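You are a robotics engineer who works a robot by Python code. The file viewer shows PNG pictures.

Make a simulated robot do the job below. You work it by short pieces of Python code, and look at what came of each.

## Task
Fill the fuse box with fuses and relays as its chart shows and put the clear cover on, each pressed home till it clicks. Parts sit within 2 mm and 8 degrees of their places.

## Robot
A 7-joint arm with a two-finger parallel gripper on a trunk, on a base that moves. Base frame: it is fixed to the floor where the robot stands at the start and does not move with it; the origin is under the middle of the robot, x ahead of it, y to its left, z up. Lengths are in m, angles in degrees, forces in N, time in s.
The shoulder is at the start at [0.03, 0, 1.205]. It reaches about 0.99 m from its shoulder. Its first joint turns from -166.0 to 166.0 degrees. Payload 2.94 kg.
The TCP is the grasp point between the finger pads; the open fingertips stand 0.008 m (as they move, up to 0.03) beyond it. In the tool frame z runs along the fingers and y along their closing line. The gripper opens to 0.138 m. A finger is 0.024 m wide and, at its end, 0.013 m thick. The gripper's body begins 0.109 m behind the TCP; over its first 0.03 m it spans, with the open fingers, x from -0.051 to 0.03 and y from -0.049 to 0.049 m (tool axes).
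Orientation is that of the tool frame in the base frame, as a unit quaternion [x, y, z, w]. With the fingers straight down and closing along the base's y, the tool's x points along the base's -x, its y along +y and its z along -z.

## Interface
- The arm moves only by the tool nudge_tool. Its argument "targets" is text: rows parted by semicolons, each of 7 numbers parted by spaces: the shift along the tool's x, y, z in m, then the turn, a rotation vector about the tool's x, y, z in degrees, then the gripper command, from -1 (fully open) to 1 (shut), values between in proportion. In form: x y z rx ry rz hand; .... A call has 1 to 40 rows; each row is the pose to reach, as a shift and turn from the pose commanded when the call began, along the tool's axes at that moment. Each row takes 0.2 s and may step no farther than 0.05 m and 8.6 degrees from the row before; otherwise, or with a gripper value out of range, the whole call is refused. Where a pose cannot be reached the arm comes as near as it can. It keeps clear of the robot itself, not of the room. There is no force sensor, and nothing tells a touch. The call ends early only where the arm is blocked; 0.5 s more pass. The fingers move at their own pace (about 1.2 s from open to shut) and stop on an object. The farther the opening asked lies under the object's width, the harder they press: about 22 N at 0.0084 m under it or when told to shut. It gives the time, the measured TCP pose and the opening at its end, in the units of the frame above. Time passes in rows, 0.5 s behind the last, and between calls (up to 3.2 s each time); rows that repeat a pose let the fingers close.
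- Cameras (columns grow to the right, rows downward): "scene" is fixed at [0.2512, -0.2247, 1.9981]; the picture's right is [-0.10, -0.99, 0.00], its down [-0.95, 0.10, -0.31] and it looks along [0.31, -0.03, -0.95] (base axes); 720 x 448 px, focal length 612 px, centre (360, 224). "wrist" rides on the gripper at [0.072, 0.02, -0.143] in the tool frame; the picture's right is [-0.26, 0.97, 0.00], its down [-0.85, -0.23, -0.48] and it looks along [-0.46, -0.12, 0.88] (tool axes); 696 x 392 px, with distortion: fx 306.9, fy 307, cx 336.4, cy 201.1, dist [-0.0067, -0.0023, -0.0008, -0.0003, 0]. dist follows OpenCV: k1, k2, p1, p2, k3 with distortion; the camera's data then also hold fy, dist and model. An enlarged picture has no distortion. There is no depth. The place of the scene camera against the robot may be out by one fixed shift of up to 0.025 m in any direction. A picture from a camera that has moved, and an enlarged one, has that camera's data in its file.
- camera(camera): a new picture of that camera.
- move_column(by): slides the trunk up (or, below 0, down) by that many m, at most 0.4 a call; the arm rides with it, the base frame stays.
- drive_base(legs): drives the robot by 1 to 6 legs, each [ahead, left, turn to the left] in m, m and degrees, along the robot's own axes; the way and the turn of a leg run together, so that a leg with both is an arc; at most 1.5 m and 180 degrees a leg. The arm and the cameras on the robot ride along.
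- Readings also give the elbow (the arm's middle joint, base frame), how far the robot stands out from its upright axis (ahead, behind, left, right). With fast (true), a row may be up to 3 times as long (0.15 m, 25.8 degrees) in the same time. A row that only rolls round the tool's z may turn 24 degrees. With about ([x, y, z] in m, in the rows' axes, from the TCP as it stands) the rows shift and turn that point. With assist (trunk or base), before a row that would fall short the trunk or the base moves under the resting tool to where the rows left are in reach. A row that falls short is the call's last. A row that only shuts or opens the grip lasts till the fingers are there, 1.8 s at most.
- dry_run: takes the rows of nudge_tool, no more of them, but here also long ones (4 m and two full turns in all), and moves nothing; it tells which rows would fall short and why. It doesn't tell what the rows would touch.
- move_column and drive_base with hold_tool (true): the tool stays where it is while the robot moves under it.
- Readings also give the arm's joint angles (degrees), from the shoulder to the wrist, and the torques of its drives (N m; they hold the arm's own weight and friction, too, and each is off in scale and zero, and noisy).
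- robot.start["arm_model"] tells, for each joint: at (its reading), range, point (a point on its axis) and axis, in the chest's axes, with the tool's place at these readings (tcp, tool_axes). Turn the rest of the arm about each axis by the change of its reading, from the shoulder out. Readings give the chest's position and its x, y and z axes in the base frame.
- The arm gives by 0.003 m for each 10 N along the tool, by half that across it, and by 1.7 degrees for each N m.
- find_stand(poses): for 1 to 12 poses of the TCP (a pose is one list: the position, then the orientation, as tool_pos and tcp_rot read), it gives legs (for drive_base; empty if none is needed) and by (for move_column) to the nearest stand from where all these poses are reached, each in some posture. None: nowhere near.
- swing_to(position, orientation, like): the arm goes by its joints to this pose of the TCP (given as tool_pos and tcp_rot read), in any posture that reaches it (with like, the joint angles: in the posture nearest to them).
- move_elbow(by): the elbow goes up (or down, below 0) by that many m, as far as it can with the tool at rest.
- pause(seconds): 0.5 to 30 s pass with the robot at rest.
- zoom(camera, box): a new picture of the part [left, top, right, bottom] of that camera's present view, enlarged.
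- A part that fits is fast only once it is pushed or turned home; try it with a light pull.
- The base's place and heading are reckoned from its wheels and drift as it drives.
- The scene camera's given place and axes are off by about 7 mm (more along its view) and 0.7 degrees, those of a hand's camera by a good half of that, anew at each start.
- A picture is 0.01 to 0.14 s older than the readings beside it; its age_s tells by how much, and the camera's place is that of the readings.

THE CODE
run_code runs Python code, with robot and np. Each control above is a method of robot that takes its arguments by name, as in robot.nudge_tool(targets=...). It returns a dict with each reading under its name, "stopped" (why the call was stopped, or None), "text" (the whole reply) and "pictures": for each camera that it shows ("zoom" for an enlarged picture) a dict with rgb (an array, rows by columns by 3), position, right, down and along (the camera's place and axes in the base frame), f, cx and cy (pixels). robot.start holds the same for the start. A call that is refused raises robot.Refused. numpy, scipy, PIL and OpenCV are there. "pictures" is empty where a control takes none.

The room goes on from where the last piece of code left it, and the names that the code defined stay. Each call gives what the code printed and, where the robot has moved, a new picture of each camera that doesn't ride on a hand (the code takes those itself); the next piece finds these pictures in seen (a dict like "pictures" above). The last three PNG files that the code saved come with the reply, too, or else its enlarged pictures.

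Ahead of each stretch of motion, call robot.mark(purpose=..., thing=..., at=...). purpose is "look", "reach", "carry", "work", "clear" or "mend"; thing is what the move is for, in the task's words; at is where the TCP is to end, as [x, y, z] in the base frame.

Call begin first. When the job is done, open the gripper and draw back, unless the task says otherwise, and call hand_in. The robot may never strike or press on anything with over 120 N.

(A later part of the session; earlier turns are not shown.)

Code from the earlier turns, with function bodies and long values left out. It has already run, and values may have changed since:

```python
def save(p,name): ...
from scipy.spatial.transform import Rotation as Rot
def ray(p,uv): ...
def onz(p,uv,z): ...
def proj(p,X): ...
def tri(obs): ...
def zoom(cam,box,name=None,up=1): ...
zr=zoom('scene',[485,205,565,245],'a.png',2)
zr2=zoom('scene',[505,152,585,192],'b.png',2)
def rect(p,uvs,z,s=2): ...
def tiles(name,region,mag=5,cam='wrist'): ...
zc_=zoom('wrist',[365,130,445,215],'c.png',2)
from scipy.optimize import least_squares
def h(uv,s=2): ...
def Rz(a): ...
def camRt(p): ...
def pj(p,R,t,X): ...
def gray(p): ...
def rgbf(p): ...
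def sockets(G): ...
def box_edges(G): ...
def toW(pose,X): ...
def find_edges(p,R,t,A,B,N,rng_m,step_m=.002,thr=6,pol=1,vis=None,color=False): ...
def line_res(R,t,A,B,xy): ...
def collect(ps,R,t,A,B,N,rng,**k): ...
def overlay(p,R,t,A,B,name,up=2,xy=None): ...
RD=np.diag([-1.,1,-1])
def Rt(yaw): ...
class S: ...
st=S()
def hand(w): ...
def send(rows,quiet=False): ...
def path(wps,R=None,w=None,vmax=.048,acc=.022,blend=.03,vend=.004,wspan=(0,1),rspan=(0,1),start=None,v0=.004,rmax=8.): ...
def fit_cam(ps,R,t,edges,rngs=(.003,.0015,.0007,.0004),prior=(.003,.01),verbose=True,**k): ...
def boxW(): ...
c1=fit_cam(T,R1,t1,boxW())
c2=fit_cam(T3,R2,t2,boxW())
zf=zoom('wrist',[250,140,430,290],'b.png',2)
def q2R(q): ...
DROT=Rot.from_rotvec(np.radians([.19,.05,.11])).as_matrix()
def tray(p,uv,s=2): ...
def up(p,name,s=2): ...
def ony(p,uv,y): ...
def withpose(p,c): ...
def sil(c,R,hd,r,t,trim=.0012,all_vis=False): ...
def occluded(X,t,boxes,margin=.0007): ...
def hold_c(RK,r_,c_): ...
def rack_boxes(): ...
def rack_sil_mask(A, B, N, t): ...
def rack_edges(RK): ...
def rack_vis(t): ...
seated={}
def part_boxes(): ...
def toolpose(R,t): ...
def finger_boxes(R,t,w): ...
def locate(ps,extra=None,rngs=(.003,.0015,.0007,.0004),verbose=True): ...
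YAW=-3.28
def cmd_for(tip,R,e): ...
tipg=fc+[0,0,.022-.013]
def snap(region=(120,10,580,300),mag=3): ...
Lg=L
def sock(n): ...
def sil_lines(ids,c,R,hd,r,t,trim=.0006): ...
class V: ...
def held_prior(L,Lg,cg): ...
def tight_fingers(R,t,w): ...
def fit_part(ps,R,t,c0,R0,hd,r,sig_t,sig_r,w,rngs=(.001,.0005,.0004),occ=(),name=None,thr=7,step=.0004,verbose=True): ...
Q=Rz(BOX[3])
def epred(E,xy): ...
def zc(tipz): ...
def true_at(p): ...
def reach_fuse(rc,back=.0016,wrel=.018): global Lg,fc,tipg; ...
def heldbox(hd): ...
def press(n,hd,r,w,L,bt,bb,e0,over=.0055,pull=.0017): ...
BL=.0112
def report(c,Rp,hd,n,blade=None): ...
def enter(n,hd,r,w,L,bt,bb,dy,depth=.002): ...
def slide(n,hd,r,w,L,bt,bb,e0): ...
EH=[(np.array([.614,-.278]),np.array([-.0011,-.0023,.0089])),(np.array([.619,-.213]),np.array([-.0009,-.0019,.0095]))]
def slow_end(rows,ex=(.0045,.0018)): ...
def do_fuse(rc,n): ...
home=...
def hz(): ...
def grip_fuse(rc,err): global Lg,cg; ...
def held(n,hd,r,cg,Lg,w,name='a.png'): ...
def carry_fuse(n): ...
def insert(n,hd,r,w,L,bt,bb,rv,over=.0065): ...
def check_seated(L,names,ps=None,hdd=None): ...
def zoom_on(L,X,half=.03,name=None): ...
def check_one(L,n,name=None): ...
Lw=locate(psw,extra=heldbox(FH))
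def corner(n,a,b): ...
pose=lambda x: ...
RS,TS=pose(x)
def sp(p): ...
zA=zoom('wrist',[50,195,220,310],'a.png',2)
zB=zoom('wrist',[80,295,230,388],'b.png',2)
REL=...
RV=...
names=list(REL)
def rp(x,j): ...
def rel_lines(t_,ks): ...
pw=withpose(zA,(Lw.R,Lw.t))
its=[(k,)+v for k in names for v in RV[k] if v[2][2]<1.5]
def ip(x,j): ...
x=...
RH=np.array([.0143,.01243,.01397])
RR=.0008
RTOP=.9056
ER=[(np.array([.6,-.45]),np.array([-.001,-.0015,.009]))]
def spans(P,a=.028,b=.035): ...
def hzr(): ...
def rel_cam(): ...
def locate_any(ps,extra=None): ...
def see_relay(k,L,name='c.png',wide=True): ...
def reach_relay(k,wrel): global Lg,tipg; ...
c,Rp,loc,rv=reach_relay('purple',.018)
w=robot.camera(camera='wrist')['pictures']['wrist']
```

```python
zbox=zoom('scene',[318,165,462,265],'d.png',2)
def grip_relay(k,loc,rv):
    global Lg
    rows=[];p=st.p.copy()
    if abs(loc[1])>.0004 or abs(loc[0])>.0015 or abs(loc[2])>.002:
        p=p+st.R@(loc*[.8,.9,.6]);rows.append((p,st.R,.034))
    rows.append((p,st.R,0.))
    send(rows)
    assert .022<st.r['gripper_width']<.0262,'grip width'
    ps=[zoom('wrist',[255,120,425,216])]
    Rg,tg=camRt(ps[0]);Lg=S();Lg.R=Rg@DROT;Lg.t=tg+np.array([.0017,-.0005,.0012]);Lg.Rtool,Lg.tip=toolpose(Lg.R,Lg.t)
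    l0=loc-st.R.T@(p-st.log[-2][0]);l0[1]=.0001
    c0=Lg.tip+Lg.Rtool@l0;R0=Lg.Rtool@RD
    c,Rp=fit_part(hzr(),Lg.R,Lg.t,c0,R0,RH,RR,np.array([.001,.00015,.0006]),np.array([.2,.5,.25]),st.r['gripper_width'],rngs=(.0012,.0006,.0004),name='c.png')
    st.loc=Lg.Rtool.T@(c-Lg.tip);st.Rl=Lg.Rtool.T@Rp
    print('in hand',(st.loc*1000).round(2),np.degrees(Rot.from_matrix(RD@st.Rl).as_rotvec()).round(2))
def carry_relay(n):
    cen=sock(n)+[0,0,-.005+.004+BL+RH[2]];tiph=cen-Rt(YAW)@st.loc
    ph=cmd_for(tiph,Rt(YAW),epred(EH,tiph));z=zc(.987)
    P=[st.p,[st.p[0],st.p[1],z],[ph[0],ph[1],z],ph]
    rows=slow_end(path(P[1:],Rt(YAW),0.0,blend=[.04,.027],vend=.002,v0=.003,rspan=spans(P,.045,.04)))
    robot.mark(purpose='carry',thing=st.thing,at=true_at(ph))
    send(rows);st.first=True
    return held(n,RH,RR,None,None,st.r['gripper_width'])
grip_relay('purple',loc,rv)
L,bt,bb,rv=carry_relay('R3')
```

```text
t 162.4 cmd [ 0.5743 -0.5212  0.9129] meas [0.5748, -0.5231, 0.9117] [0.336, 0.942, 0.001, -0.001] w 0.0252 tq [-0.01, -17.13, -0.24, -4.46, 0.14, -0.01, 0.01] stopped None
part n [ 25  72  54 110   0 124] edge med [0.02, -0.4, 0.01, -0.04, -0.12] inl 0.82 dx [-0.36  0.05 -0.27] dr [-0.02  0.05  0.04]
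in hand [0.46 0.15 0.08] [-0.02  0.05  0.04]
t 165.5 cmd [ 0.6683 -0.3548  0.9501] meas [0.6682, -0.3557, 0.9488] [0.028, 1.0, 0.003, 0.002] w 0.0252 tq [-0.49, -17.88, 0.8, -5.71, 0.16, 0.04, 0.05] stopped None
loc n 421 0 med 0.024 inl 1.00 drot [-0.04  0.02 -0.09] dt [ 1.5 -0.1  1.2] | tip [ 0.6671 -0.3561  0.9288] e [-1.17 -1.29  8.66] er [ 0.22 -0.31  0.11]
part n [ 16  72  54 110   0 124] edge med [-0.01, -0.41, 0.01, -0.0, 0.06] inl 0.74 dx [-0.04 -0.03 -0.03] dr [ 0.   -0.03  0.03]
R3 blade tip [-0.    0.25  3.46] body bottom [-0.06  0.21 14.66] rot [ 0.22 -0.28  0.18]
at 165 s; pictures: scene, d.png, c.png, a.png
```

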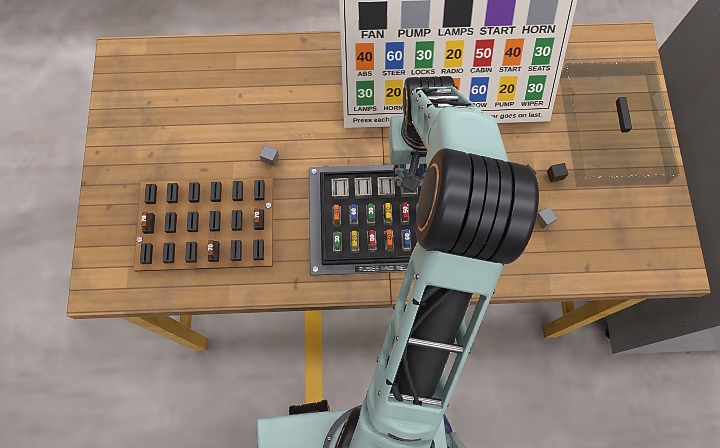

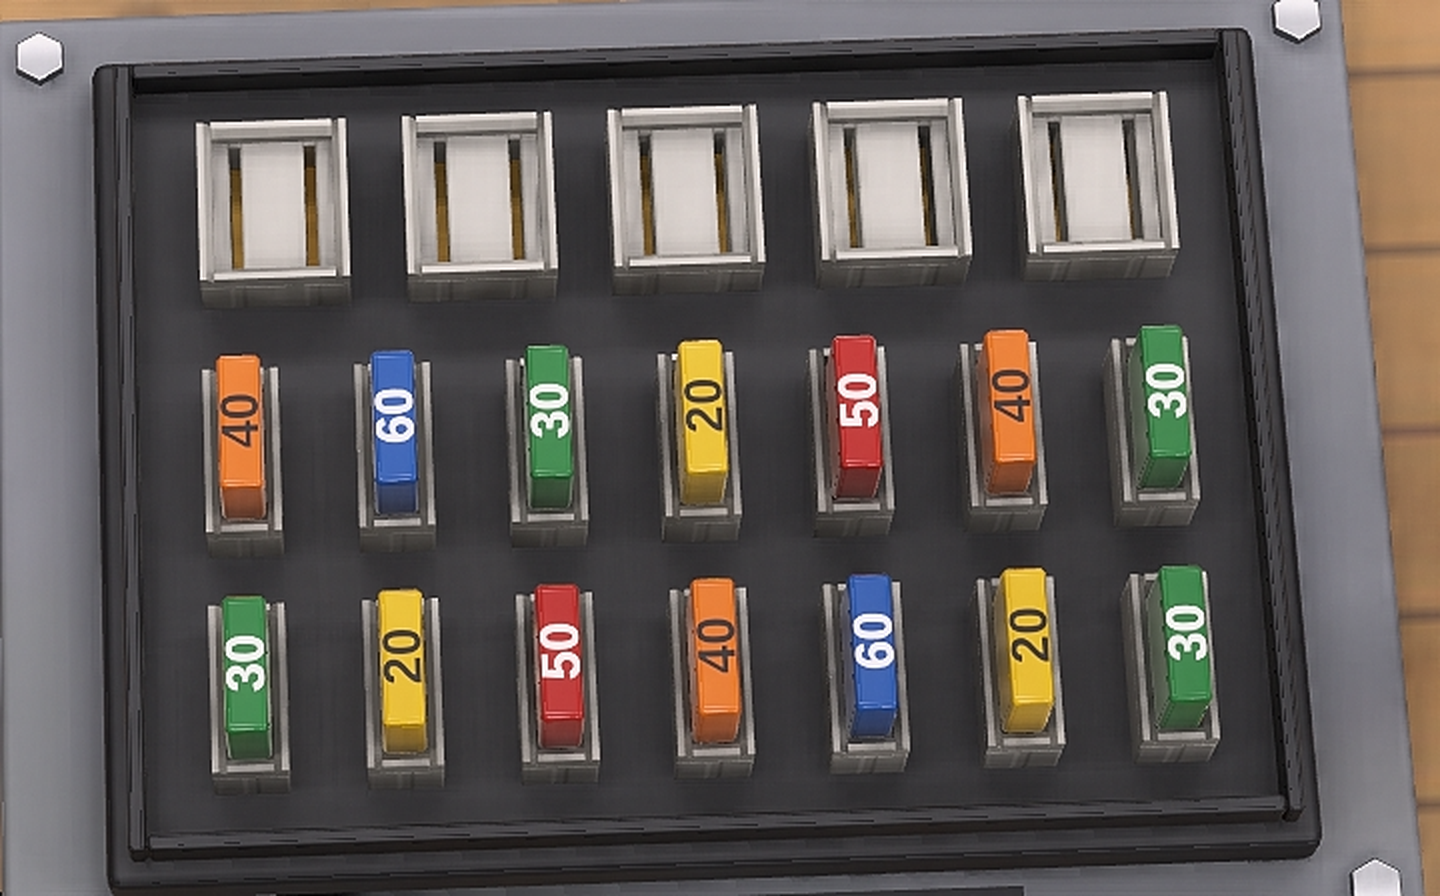

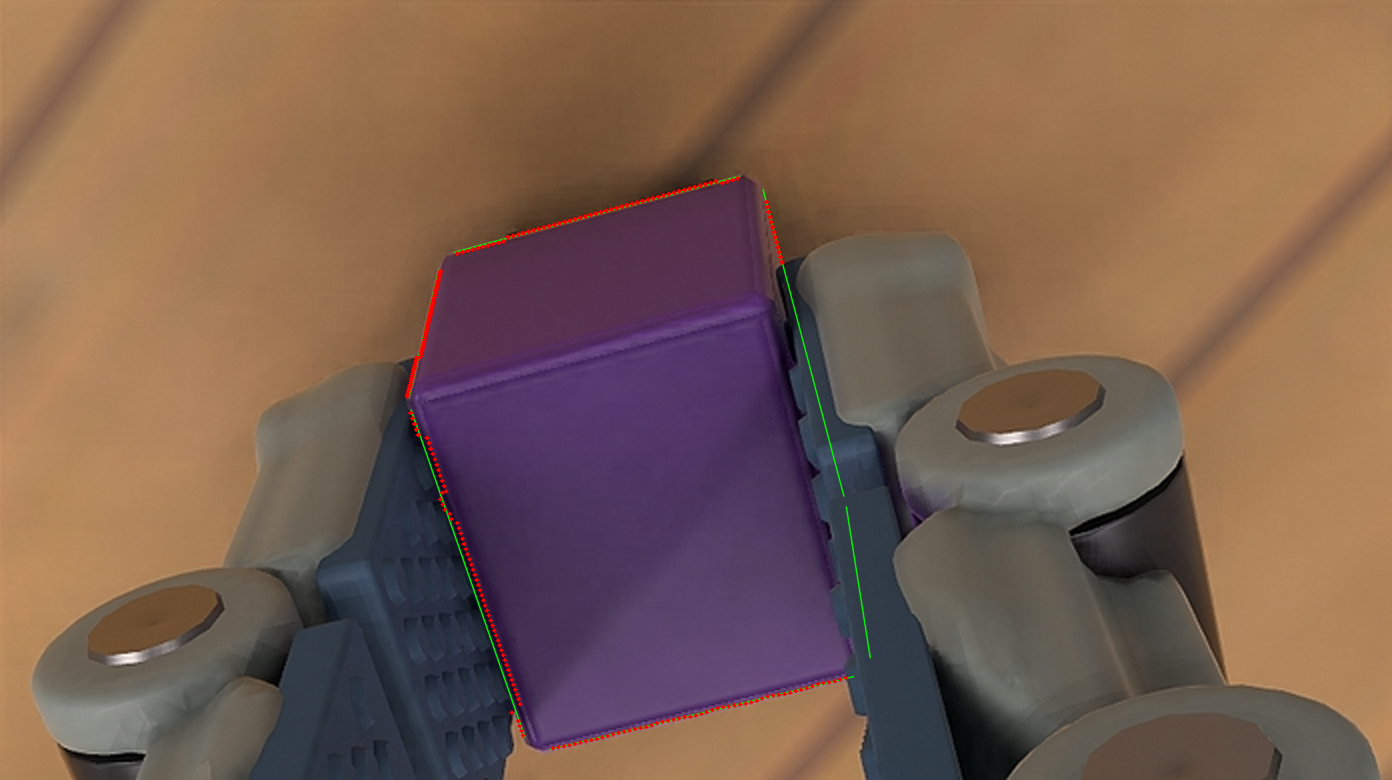

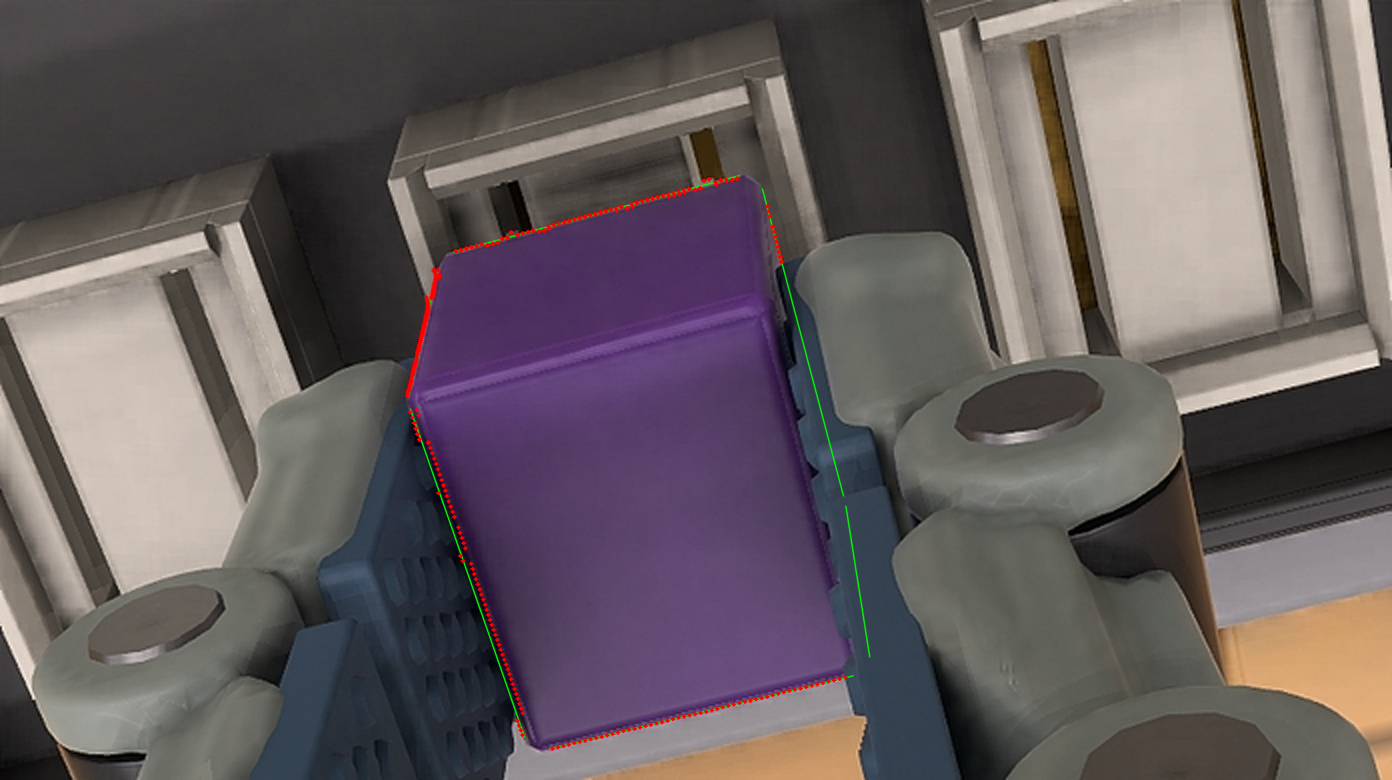

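```python
EH.append((L.tip[:2],L.e))
L,bt,bb,rv,e0=enter('R3',RH,RR,.025,L,bt,bb,-bt[1],depth=.0025)
assert bt[2]<-.0008
home=st.p-[0,0,bb[2]-(L.e[2]-e0)]+Q@np.array([-.5*bb[0],0,0])
send([(home+[0,0,z],st.R,0) for z in [.005,.001,-.003,-.007]])
L,bt,bb,rv=held('R3',RH,RR,None,None,.025);print('load',(L.e[2]-e0)*1000)
```

```text
t 166.1 cmd [ 0.6683 -0.3551  0.9442] meas [0.6685, -0.3566, 0.9451] [0.028, 1.0, -0.001, 0.001] w 0.0252 tq [-0.28, -15.61, 0.03, -4.52, -0.01, -0.13, 0.07] stopped None
loc n 409 0 med 0.023 inl 1.00 drot [0.02 0.2  0.05] dt [ 0.8 -1.3  1.2] | tip [ 0.6669 -0.3573  0.9253] e [-1.4  -2.19 11.18] er [-0.08 -0.25  0.09]
part n [  2  26  54 110   0 124] edge med [0.01, 0.02, -0.01, 0.0, 0.0] inl 0.96 dx [-0.03 -0.04  0.06] dr [0.01 0.04 0.05]
R3 blade tip [-0.2  -1.09  0.07] body bottom [-0.24 -1.07 11.27] rot [-0.07 -0.2   0.2 ]
load mm 2.51
Traceback (most recent call last):
  File "code55", line 4, in <module>
    assert bt[2]<-.0008
           ^^^^^^^^^^^^
AssertionError
at 166 s; pictures: scene, a.png
```

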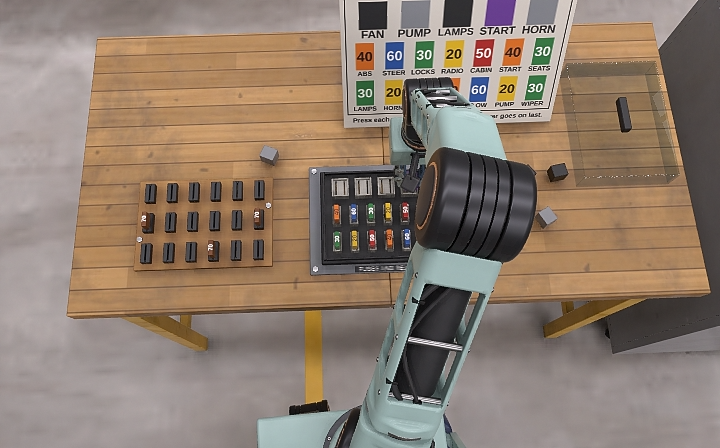

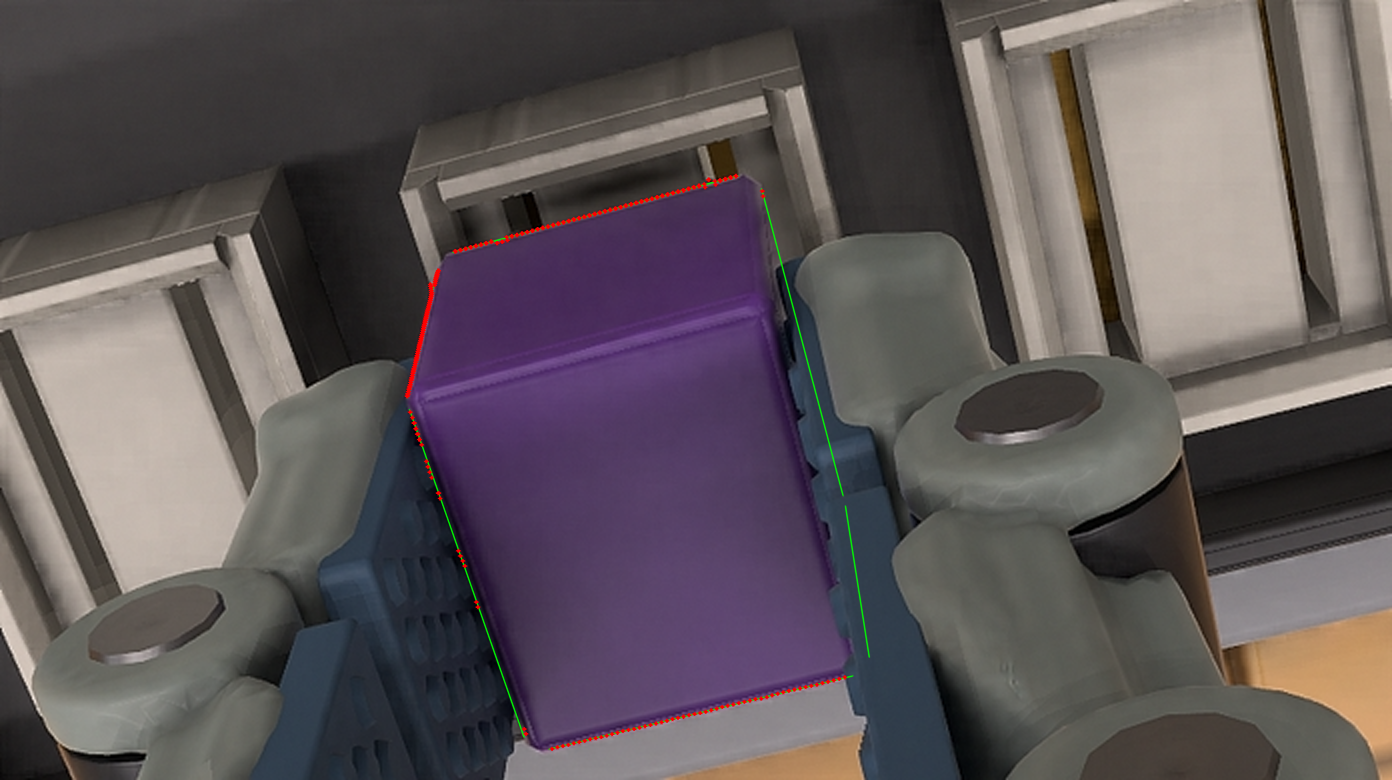

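```python
L,bt,bb,rv=slide('R3',RH,RR,.025,L,bt,bb,e0)
assert bt[2]<-.0008
home=st.p-[0,0,bb[2]-(L.e[2]-e0)]+Q@np.array([-.5*bb[0],0,0])
send([(home+[0,0,z],st.R,0) for z in [.005,.001,-.003,-.007]])
L,bt,bb,rv=held('R3',RH,RR,None,None,.025);print('load',(L.e[2]-e0)*1000)
```

```text
t 166.8 cmd [ 0.6684 -0.354   0.9442] meas [0.6704, -0.3557, 0.9451] [0.029, 1.0, -0.002, 0.001] w 0.0252 tq [-1.71, -16.61, 1.09, -5.24, 0.33, -0.09, 0.09] stopped None
loc n 413 0 med 0.022 inl 1.00 drot [-0.01  0.06 -0.03] dt [ 0.5 -1.   0.9] | tip [ 0.6669 -0.356   0.9236] e [-1.5  -1.97  9.44] er [-0.39 -0.2   0.04]
part n [ 22  19  54 110   0 121] edge med [-0.02, 0.03, -0.01, 0.0, 0.02] inl 0.91 dx [-0.04 -0.03  0.09] dr [0.06 0.01 0.03]
R3 blade tip [-0.32  0.11 -1.62] body bottom [-0.36  0.17  9.58] rot [-0.34 -0.19  0.14]
load mm 0.78
t 167.9 cmd [ 0.6685 -0.354   0.9284] meas [0.6692, -0.3552, 0.9365] [0.029, 1.0, -0.003, 0.005] w 0.0252 tq [-1.33, -8.36, 0.11, -2.45, 0.11, -1.1, 0.05] stopped None
loc n 395 0 med 0.022 inl 1.00 drot [ 0.05  0.03 -0.04] dt [1.5 0.9 1.3] | tip [ 0.6676 -0.3561  0.916 ] e [-0.96 -2.06 17.63] er [-0.38 -0.53  0.02]
part n [ 25  34  54  88   0 117] edge med [0.07, -0.02, 0.03, -0.06, 0.0] inl 0.92 dx [-0.03 -0.02  0.42] dr [-0.02  0.24  0.  ]
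R3 blade tip [ 0.44  0.04 -8.91] body bottom [0.38 0.12 2.29] rot [-0.38 -0.29  0.1 ]
load 8.963423120919467
at 168 s; pictures: scene, a.png
```

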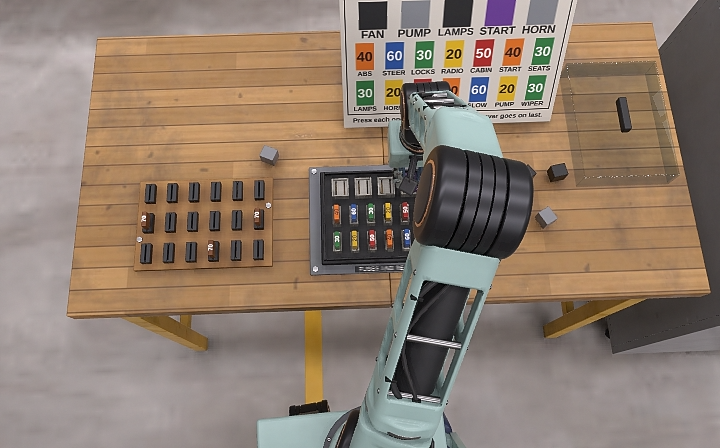

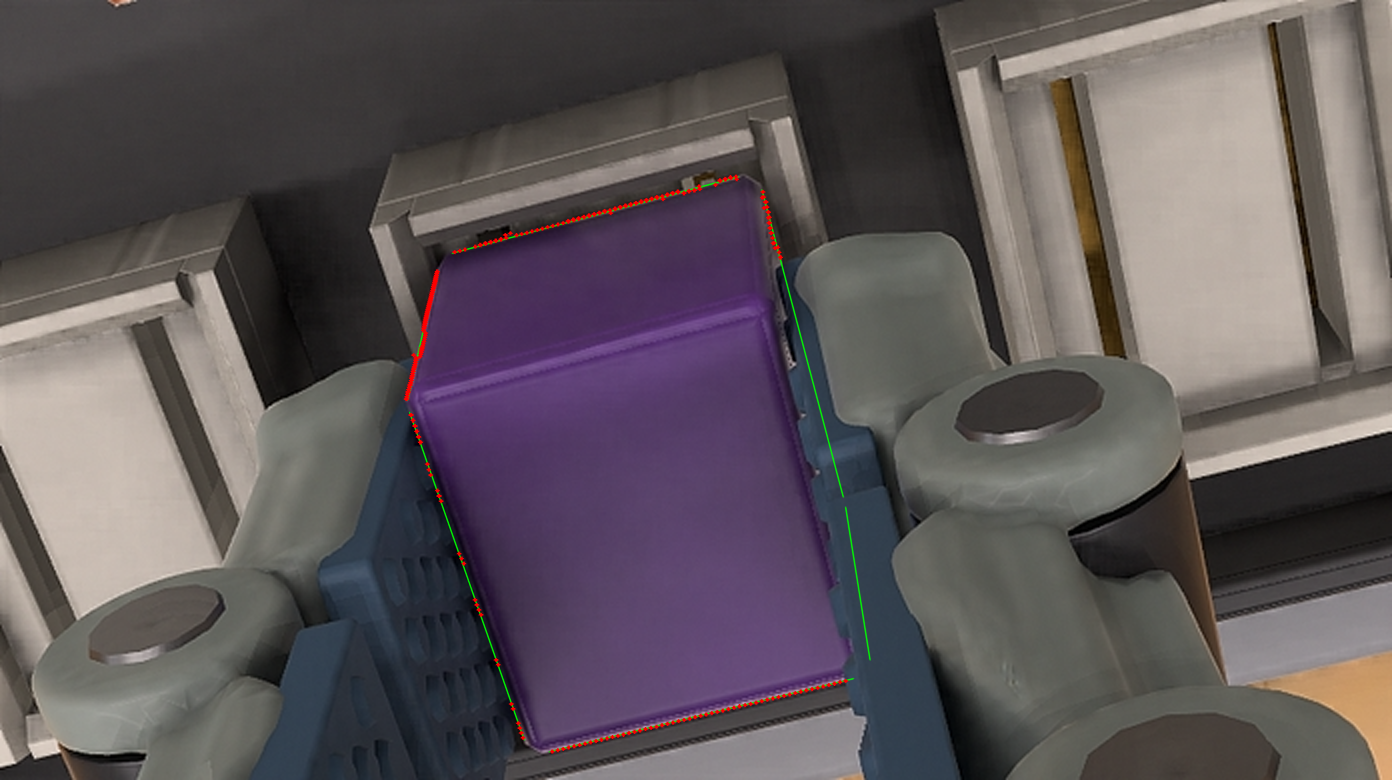

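```python
p=st.p.copy()
send([(p-[0,0,z],st.R,0) for z in [.0025,.005]])
L,bt,bb,rv=held('R3',RH,RR,None,None,.025);print('load',(L.e[2]-e0)*1000)
```

```text
t 168.6 cmd [ 0.6685 -0.354   0.9234] meas [0.6696, -0.3568, 0.933] [0.029, 1.0, -0.003, 0.005] w 0.0252 tq [-1.08, -7.24, 0.37, -1.39, 0.25, -1.16, 0.05] stopped None
loc n 392 0 med 0.023 inl 1.00 drot [-0.08 -0.02 -0.05] dt [0.4 0.2 1.7] | tip [ 0.6676 -0.3562  0.9135] e [-0.88 -2.17 20.11] er [-0.38 -0.53  0.09]
part n [ 26  40  47 110   0 124] edge med [-0.09, 0.03, 0.04, -0.19, 0.06] inl 0.66 dx [-0.08  0.01  1.05] dr [ 0.11  0.36 -0.04]
R3 blade tip [  0.42   0.02 -10.8 ] body bottom [0.38 0.07 0.4 ] rot [-0.26 -0.17  0.13]
load 11.447466222395786
at 169 s; pictures: scene, a.png
```

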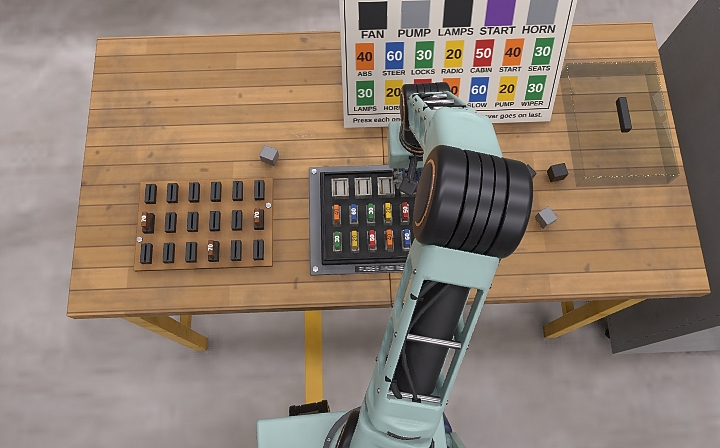

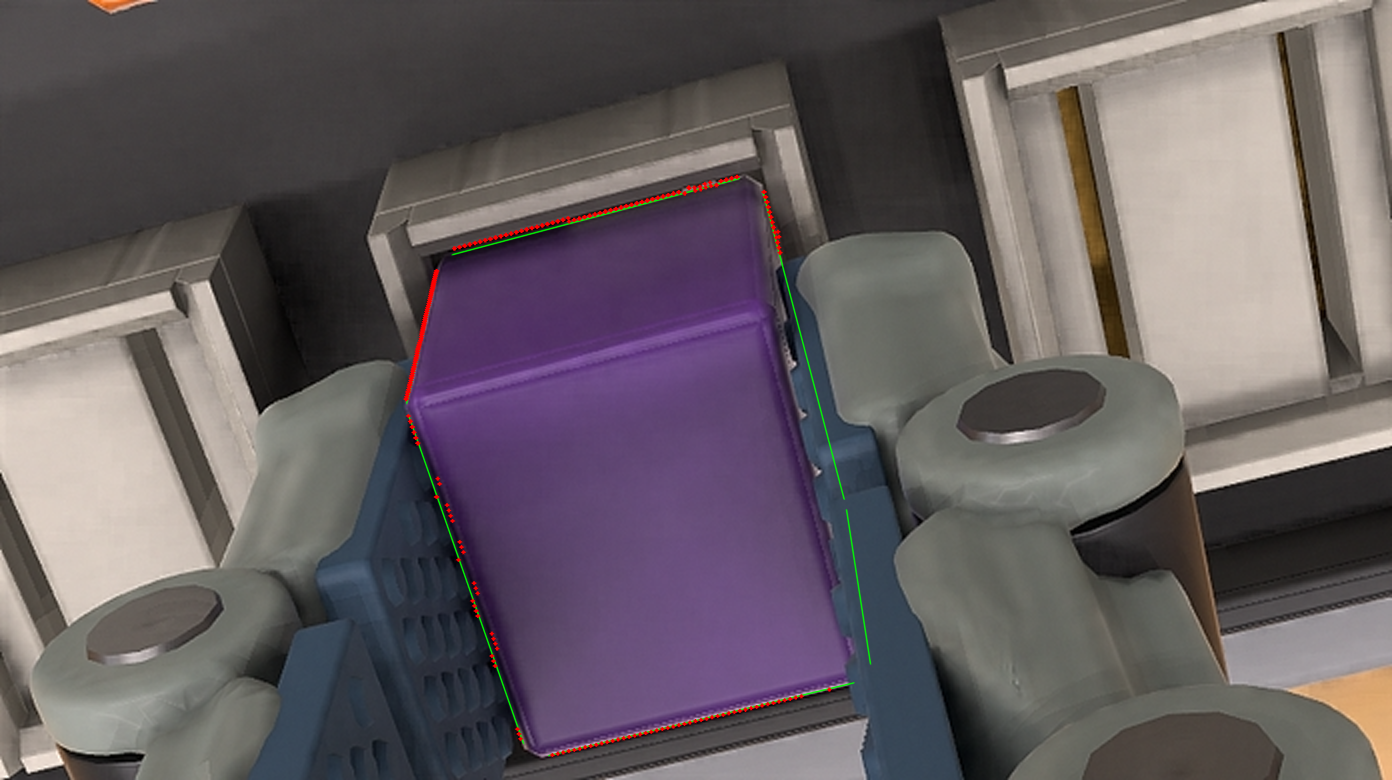

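```python
Lp=L;st.loc=L.Rtool.T@(L.c-L.tip);st.Rl=L.Rtool.T@L.Rp
p=st.p.copy();ld=L.e[2]-e0
send([(p+[0,0,z],st.R,0) for z in [.006,ld,ld+.002]])
L,bt,bb,rv=held('R3',RH,RR,None,None,.025);st.pull=e0-L.e[2];print('pull',st.pull*1000,'tip rise',(L.tip[2]-Lp.tip[2])*1000)
```

```text
t 169.5 cmd [ 0.6685 -0.354   0.9368] meas [0.6697, -0.3569, 0.9329] [0.029, 1.0, -0.001, 0.003] w 0.0252 tq [-0.47, -21.53, 1.53, -6.96, 0.34, 0.43, 0.0] stopped None
loc n 392 0 med 0.023 inl 1.00 drot [-0.01  0.02  0.01] dt [ 1.3 -0.2  1.9] | tip [ 0.6677 -0.3562  0.9134] e [-0.83 -2.2   6.54] er [-0.3  -0.39  0.09]
part n [ 25  25  54  79   0 124] edge med [-0.06, 0.01, 0.03, -0.12, 0.04] inl 0.93 dx [-0.09  0.    0.27] dr [ 0.1   0.3  -0.04]
R3 blade tip [  0.19   0.07 -10.66] body bottom [0.24 0.09 0.54] rot [-0.09  0.28  0.09]
pull 2.1291644526493236 tip rise -0.12916445264932186
at 170 s; pictures: scene, a.png
```

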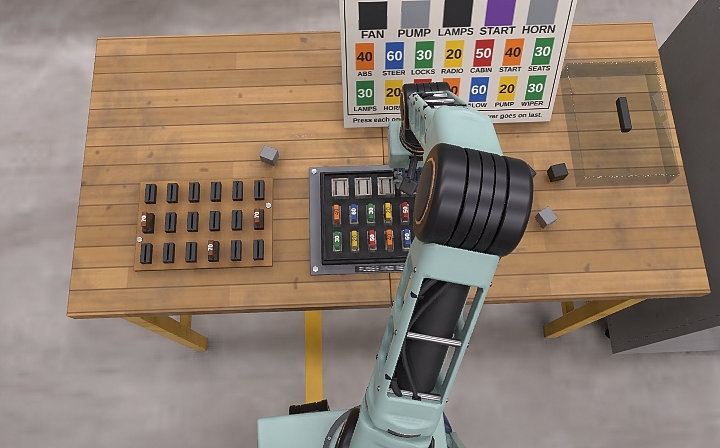

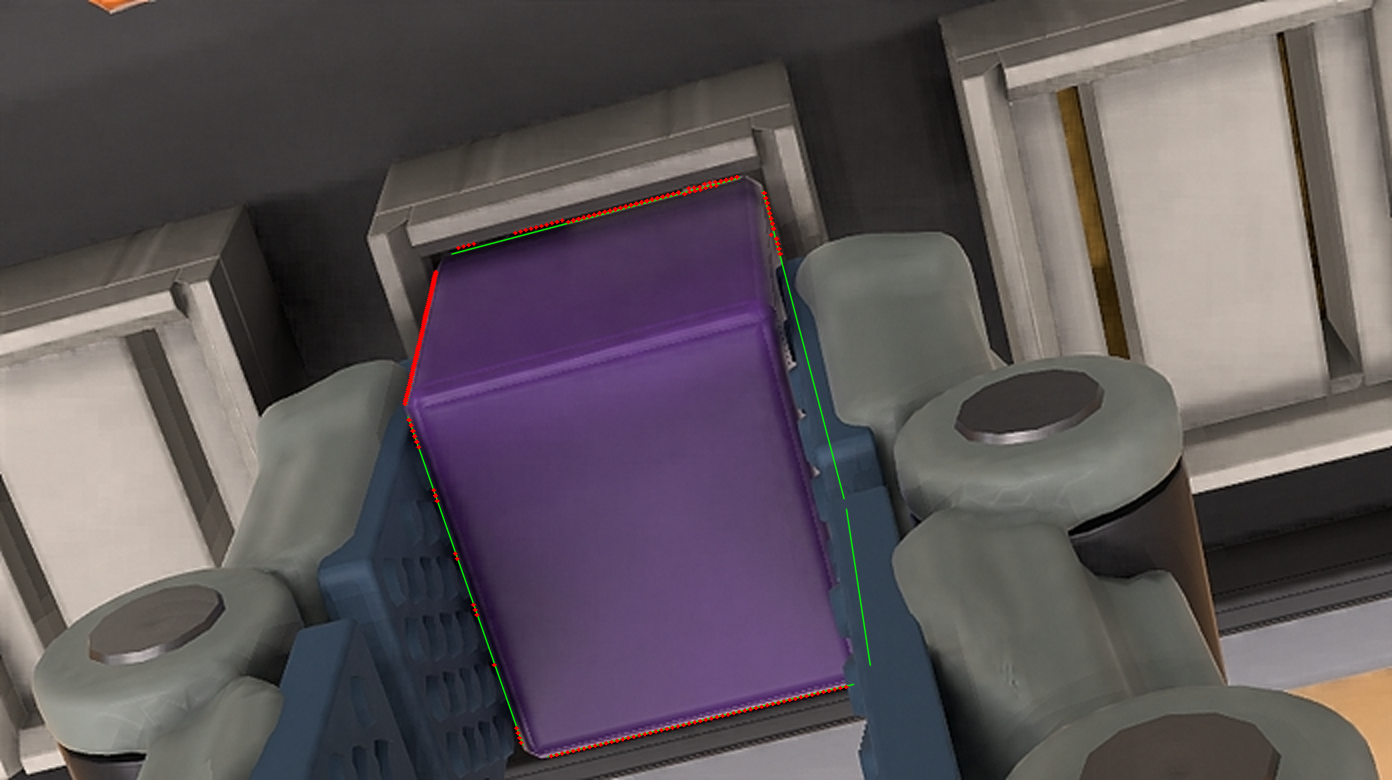

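```python
seated['R3']=RH
def insert_relay(n,L,bt,bb,rv,over=.012):
    assert abs(bt[1])<.003 and abs(bb[0])<.0035 and bt[2]>.0005 and np.abs(rv).max()<1.5,'hover off'
    EH.append((L.tip[:2],L.e))
    L,bt,bb,rv,e0=enter(n,RH,RR,.025,L,bt,bb,-bt[1],depth=.0025)
    k=0
    while bt[2]>-.0008:
        k+=1;assert k<=2 and abs(bt[1])>.0004,'not entering'
        L,bt,bb,rv=slide(n,RH,RR,.025,L,bt,bb,e0)
    home=st.p-[0,0,bb[2]-(L.e[2]-e0)]+Q@np.array([-.5*bb[0],0,0])
    send([(home+[0,0,z],st.R,0) for z in [.004,-.002,-.007,-over]])
    st.first=True;st.e0=e0
    L,bt,bb,rv=held(n,RH,RR,None,None,.025);ld=L.e[2]-e0;print('load',ld*1000)
    assert bb[2]<.001,'not home'
    Lp=L;p=st.p.copy()
    send([(p+[0,0,z],st.R,0) for z in [.006,ld,ld+.0018]])
    L,bt,bb,rv=held(n,RH,RR,None,None,.025);st.pull=e0-L.e[2];rise=L.tip[2]-Lp.tip[2];print('pull',st.pull*1000,'tip rise',rise*1000)
    assert st.pull>.0007 and rise<.0006,'not holding'
    seated[n]=RH;print('=====',n,'seated');return L,bt,bb,rv
def do_relay(k,n):
    c,Rp,loc,rv=reach_relay(k,.031)
    assert abs(loc[1])<.004 and abs(loc[0])<.004 and abs(rv[2])<3,'grasp off'
    grip_relay(k,loc,rv)
    return insert_relay(n,*carry_relay(n))
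L,bt,bb,rv=do_relay('grey','R4')
```

```text
13 every row is in reach
t 173.4 cmd [ 0.5824 -0.6077  0.9125] meas [0.5836, -0.6093, 0.913] [-0.223, 0.975, 0.002, 0.0] w 0.0441 tq [-0.48, -20.07, 1.46, -5.51, 0.09, -0.1, 0.11] stopped None
loc n 24 0 med 0.018 inl 1.00 drot [ 0.05 -0.09  0.06] dt [-0.1  0.3  1.5] | tip [ 0.5804 -0.6096  0.8921] e [-2.   -1.88  9.52] er [ 0.14  0.1  -0.2 ]
by readings: tip [ 0.5823 -0.61    0.8919] e [-0.07 -2.33  9.32]
part n [ 82  78  55 110  44 115] edge med [-0.02, 0.03, 0.17, -0.03, -0.01, -0.01] inl 0.80 dx [ 0.57 -0.5   0.51] dr [ 0.08  0.03 -0.2 ]
relay in tool [-0.42  0.83 -0.27] [-0.13  0.06 -0.1 ]
t 174.3 cmd [ 0.5824 -0.6069  0.9127] meas [0.5822, -0.608, 0.9129] [-0.223, 0.975, 0.002, 0.0] w 0.0253 tq [-0.19, -19.22, 1.61, -6.03, 0.14, 0.06, 0.04] stopped None
part n [ 33  50  54 110   0 107] edge med [0.2, -0.04, -0.03, -0.0, -0.03] inl 0.81 dx [-0.54 -0.09 -0.45] dr [-0.14  0.08  0.08]
in hand [0.46 0.01 0.34] [-0.14  0.08  0.08]
t 177.4 cmd [ 0.6658 -0.3987  0.9506] meas [0.6669, -0.4005, 0.9504] [0.027, 1.0, 0.002, 0.001] w 0.0253 tq [-0.98, -17.7, 0.66, -6.1, 0.06, 0.05, 0.09] stopped None
loc n 310 0 med 0.027 inl 0.99 drot [0.08 0.13 0.04] dt [1.4 0.1 0.3] | tip [ 0.6647 -0.4015  0.9295] e [-1.08 -2.79  8.86] er [ 0.15 -0.1   0.33]
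part n [ 22  45  54 110   0 124] edge med [0.1, -0.09, 0.02, -0.02, 0.02] inl 0.95 dx [ 0.01 -0.03  0.12] dr [-0.19  0.27  0.06]
R4 blade tip [ 0.06 -1.52  4.07] body bottom [ 0.11 -1.48 15.27] rot [-0.18  0.26  0.46]
t 178.1 cmd [ 0.6658 -0.3972  0.9441] meas [0.6675, -0.4004, 0.9442] [0.027, 1.0, 0.001, 0.001] w 0.0253 tq [-1.47, -17.53, 0.8, -4.99, 0.17, -0.03, 0.08] stopped None
loc n 307 0 med 0.025 inl 1.00 drot [-0.02  0.12 -0.03] dt [ 1.4 -1.   0.8] | tip [ 0.6651 -0.3996  0.9236] e [-0.74 -2.36  9.53] er [ 0.16 -0.14  0.29]
part n [ 22  48  54 109   0 113] edge med [0.06, -0.08, 0.02, -0.01, -0.03] inl 0.94 dx [ 0.02 -0.02 -0.05] dr [-0.16  0.15  0.04]
R4 blade tip [ 0.27  0.37 -1.89] body bottom [0.34 0.44 9.31] rot [-0.32  0.37  0.46]
load mm 0.67
t 179.2 cmd [ 0.6657 -0.3972  0.9234] meas [0.6657, -0.4002, 0.9335] [0.028, 1.0, -0.002, 0.003] w 0.0253 tq [-2.93, -7.02, 2.03, -0.65, 0.86, -0.99, 0.02] stopped None
loc n 299 0 med 0.027 inl 1.00 drot [ 0.03  0.05 -0.03] dt [ 2.2 -0.4  1.3] | tip [ 0.6652 -0.4     0.9131] e [-0.47 -2.78 19.64] er [-0.27 -0.35  0.22]
part n [ 31  70  53 110   0 124] edge med [-0.16, -0.35, 0.07, -0.1, 0.06] inl 0.75 dx [-0.05  0.04  1.06] dr [ 0.1   0.37 -0.04]
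R4 blade tip [  0.32  -0.03 -11.32] body bottom [ 0.39  0.06 -0.12] rot [-0.49  0.36  0.32]
load 10.770191331717749
t 180.0 cmd [ 0.6657 -0.3972  0.936 ] meas [0.6658, -0.4003, 0.9335] [0.026, 1.0, -0.001, 0.002] w 0.0253 tq [-2.89, -20.02, 3.35, -5.24, 1.0, 0.48, -0.01] stopped None
loc n 298 0 med 0.029 inl 1.00 drot [-0.01  0.04 -0.04] dt [ 1.3 -0.5  0.5] | tip [ 0.6652 -0.4001  0.913 ] e [-0.43 -2.86  7.02] er [-0.15 -0.24  0.23]
part n [ 30  26  54 100   0 124] edge med [-0.13, 0.01, 0.03, -0.07, 0.05] inl 0.94 dx [-0.08  0.03  0.25] dr [ 0.15  0.2  -0.06]
R4 blade tip [  0.15   0.03 -11.11] body bottom [0.28 0.07 0.08] rot [-0.23  0.67  0.27]
pull 1.847615454015794 tip rise -0.047615454015770275
===== R4 seated
at 180 s; pictures: scene, c.png, a.png
```

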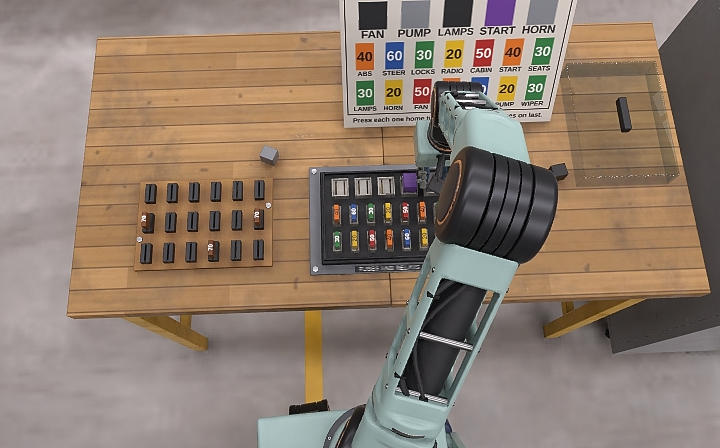

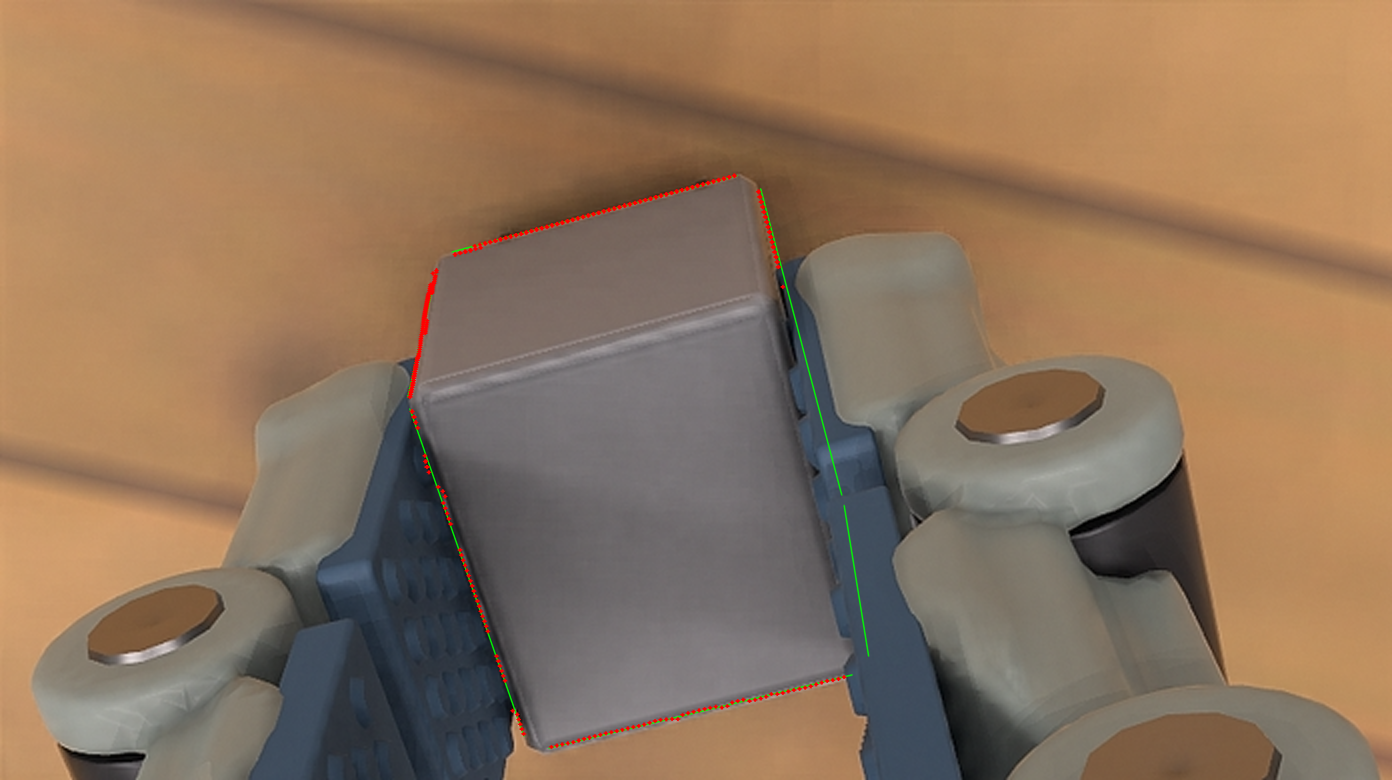

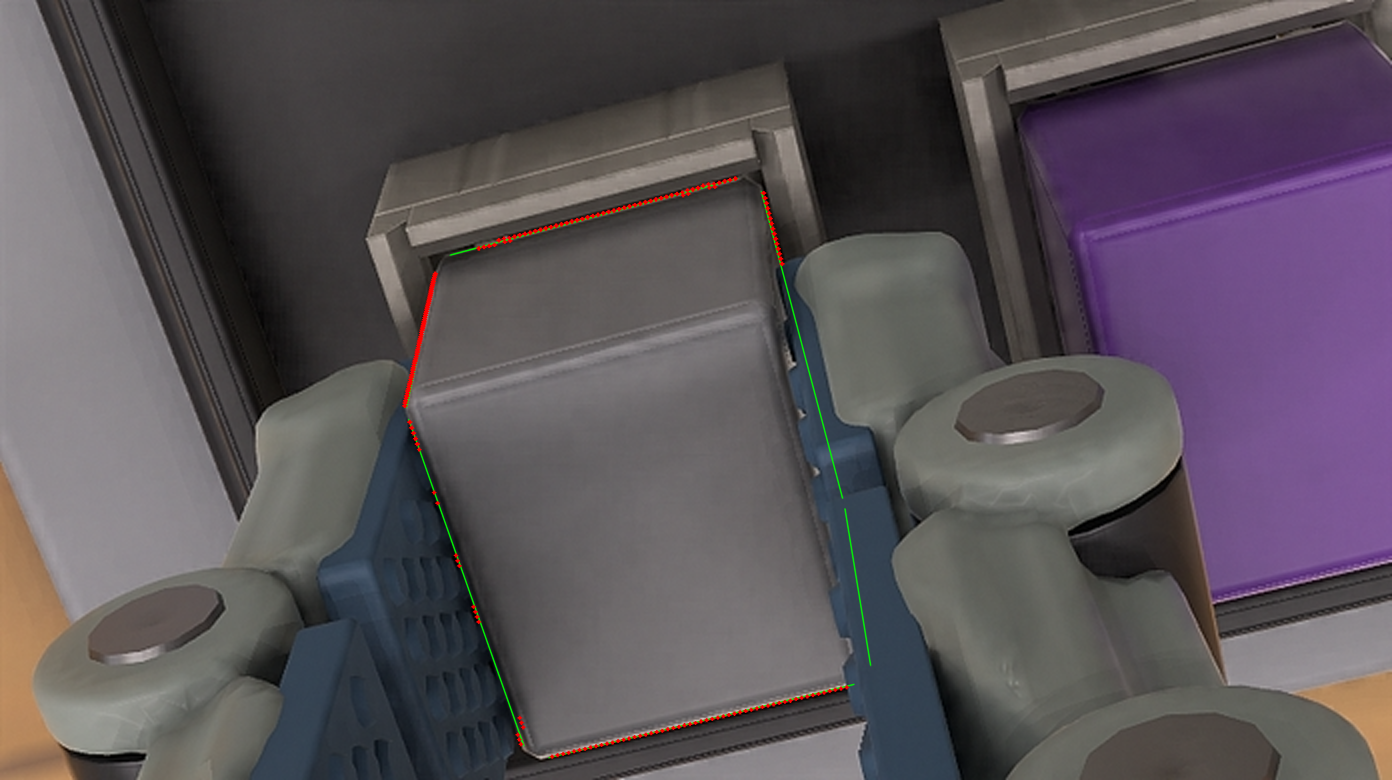

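```python
L,bt,bb,rv=do_relay('black1','R2')
```

```text
12 every row is in reach
t 183.5 cmd [ 0.671  -0.583   0.9124] meas [0.6727, -0.5845, 0.9126] [0.482, 0.876, -0.002, -0.001] w 0.0438 tq [-0.65, -22.2, -0.48, -6.38, 0.09, -0.11, 0.07] stopped None
numpy/_core/fromnumeric.py:3860: RuntimeWarning: Mean of empty slice.
  return _methods._mean(a, axis=axis, dtype=dtype,
code21:31: RuntimeWarning: Mean of empty slice.
  if verbose: print('loc n',len(i1),len(i2),'med %.3f'%np.median(abs(res)),'inl %.2f'%(abs(res)<.12).mean(),'drot',np.degrees(x[:3]).round(2),'dt',(st.dt*1000).round(1),'| tip',tip.round(4),'e',(e*1000).round(2),'er',er.round(2))
loc n 0 0 med nan inl nan drot [0. 0. 0.] dt [ 1.3 -0.5  0.5] | tip [ 0.6716 -0.5849  0.8911] e [ 0.57 -1.91  8.74] er [-0.32  0.32 -0.08]
code21:32: RuntimeWarning: Mean of empty slice.
  o=S();o.R,o.t,o.Rtool,o.tip,o.e,o.er,o.A,o.B,o.xy,o.ps=R,t,Rtool,tip,e,er,A,B,xy,ps;o.p=st.p.copy();o.Rc=st.R.copy();o.r=st.r;o.inl=(abs(res)<.12).mean()
by readings: tip [ 0.672  -0.585   0.8919] e [ 0.97 -1.94  9.48]
part n [ 53  82  55 110  56 124] edge med [-0.01, 0.07, 0.01, -0.03, -0.01, -0.04] inl 0.98 dx [-0.18  1.66  0.27] dr [0.08 0.04 0.07]
relay in tool [ 0.97  0.55 -0.02] [0.52 0.14 0.15]
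t 184.5 cmd [ 0.671  -0.5821  0.9124] meas [0.6721, -0.5841, 0.9127] [0.482, 0.876, -0.002, -0.001] w 0.0252 tq [-0.48, -21.61, -0.49, -6.57, 0.12, -0.02, 0.06] stopped None
part n [  8  78  54 110   0 124] edge med [0.29, -0.02, 0.01, -0.01, -0.0] inl 0.86 dx [0.03 0.02 0.06] dr [-0.    0.06 -0.01]
in hand [ 0.17  0.12 -0.07] [-0.    0.06 -0.01]
t 187.8 cmd [ 0.6705 -0.3108  0.9501] meas [0.6713, -0.3118, 0.9496] [0.027, 1.0, 0.002, -0.002] w 0.0252 tq [-0.94, -17.25, 0.4, -5.85, 0.05, 0.05, 0.11] stopped None
loc n 469 0 med 0.022 inl 1.00 drot [ 0.06 -0.09 -0.05] dt [ 1.5 -0.   0.7] | tip [ 0.6692 -0.3114  0.9294] e [-1.32 -0.63  9.24] er [0.04 0.3  0.14]
part n [ 24  78  54 110   0 124] edge med [-0.0, -0.02, 0.0, 0.0, 0.0] inl 0.85 dx [-0.01  0.01 -0.02] dr [ 0.    0.06 -0.01]
R2 blade tip [-0.47  0.95  4.21] body bottom [-0.39  0.94 15.41] rot [0.02 0.42 0.12]
t 188.5 cmd [ 0.6707 -0.3117  0.9434] meas [0.6703, -0.3125, 0.9457] [0.028, 1.0, 0.002, -0.002] w 0.0252 tq [-0.41, -17.38, -0.14, -5.14, -0.15, 0.0, 0.05] stopped None
loc n 484 0 med 0.024 inl 0.99 drot [-0.02 -0.06 -0.05] dt [ 2.5 -0.   1.6] | tip [ 0.6687 -0.3124  0.9238] e [-2.   -0.67 10.37] er [0.24 0.34 0.16]
part n [ 11  79  53 110   0 124] edge med [-0.01, -0.01, 0.01, -0.13, -0.0] inl 0.82 dx [-0.02  0.01 -0.02] dr [0.01 0.16 0.01]
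R2 blade tip [-0.97  0.03 -1.39] body bottom [-0.84 -0.02  9.81] rot [0.23 0.63 0.15]
load mm 1.13
t 189.8 cmd [ 0.6711 -0.3118  0.9227] meas [0.6713, -0.3118, 0.9321] [0.028, 1.0, 0.003, 0.003] w 0.0252 tq [-0.07, -7.91, -1.78, -2.0, -0.47, -0.89, 0.08] stopped None
loc n 462 0 med 0.022 inl 1.00 drot [ 0.05 -0.01 -0.08] dt [ 1.8 -0.9  1. ] | tip [ 0.6702 -0.3123  0.9117] e [-0.91 -0.57 18.95] er [ 0.12 -0.18  0.12]
part n [ 26  78  53 110   0 111] edge med [-0.0, -0.11, 0.56, -0.03, 0.05] inl 0.71 dx [-0.03 -0.02  0.77] dr [-0.01  0.15  0.01]
R2 blade tip [  0.76   0.1  -12.7 ] body bottom [ 0.77  0.07 -1.5 ] rot [0.12 0.1  0.12]
load 9.712176757023293
t 190.5 cmd [ 0.6711 -0.3118  0.9343] meas [0.6713, -0.3118, 0.9321] [0.028, 1.0, 0.003, 0.002] w 0.0252 tq [1.07, -19.21, -0.2, -5.78, -0.21, 0.32, -0.01] stopped None
loc n 461 0 med 0.023 inl 1.00 drot [-0.04 -0.01 -0.07] dt [ 1.5 -0.7  0.9] | tip [ 0.6703 -0.3123  0.9117] e [-0.88 -0.57  7.41] er [ 0.11 -0.2   0.11]
part n [ 21  76  15 110   0 109] edge med [-0.03, -0.27, 0.07, -0.25, 0.05] inl 0.53 dx [-0.05  0.02  1.03] dr [-0.01  0.45  0.04]
R2 blade tip [  0.55   0.11 -11.7 ] body bottom [ 0.66  0.09 -0.5 ] rot [0.1  0.53 0.14]
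pull 1.8327277493209726 tip rise -0.032727749320948796
===== R2 seated
at 191 s; pictures: scene, c.png, a.png
```

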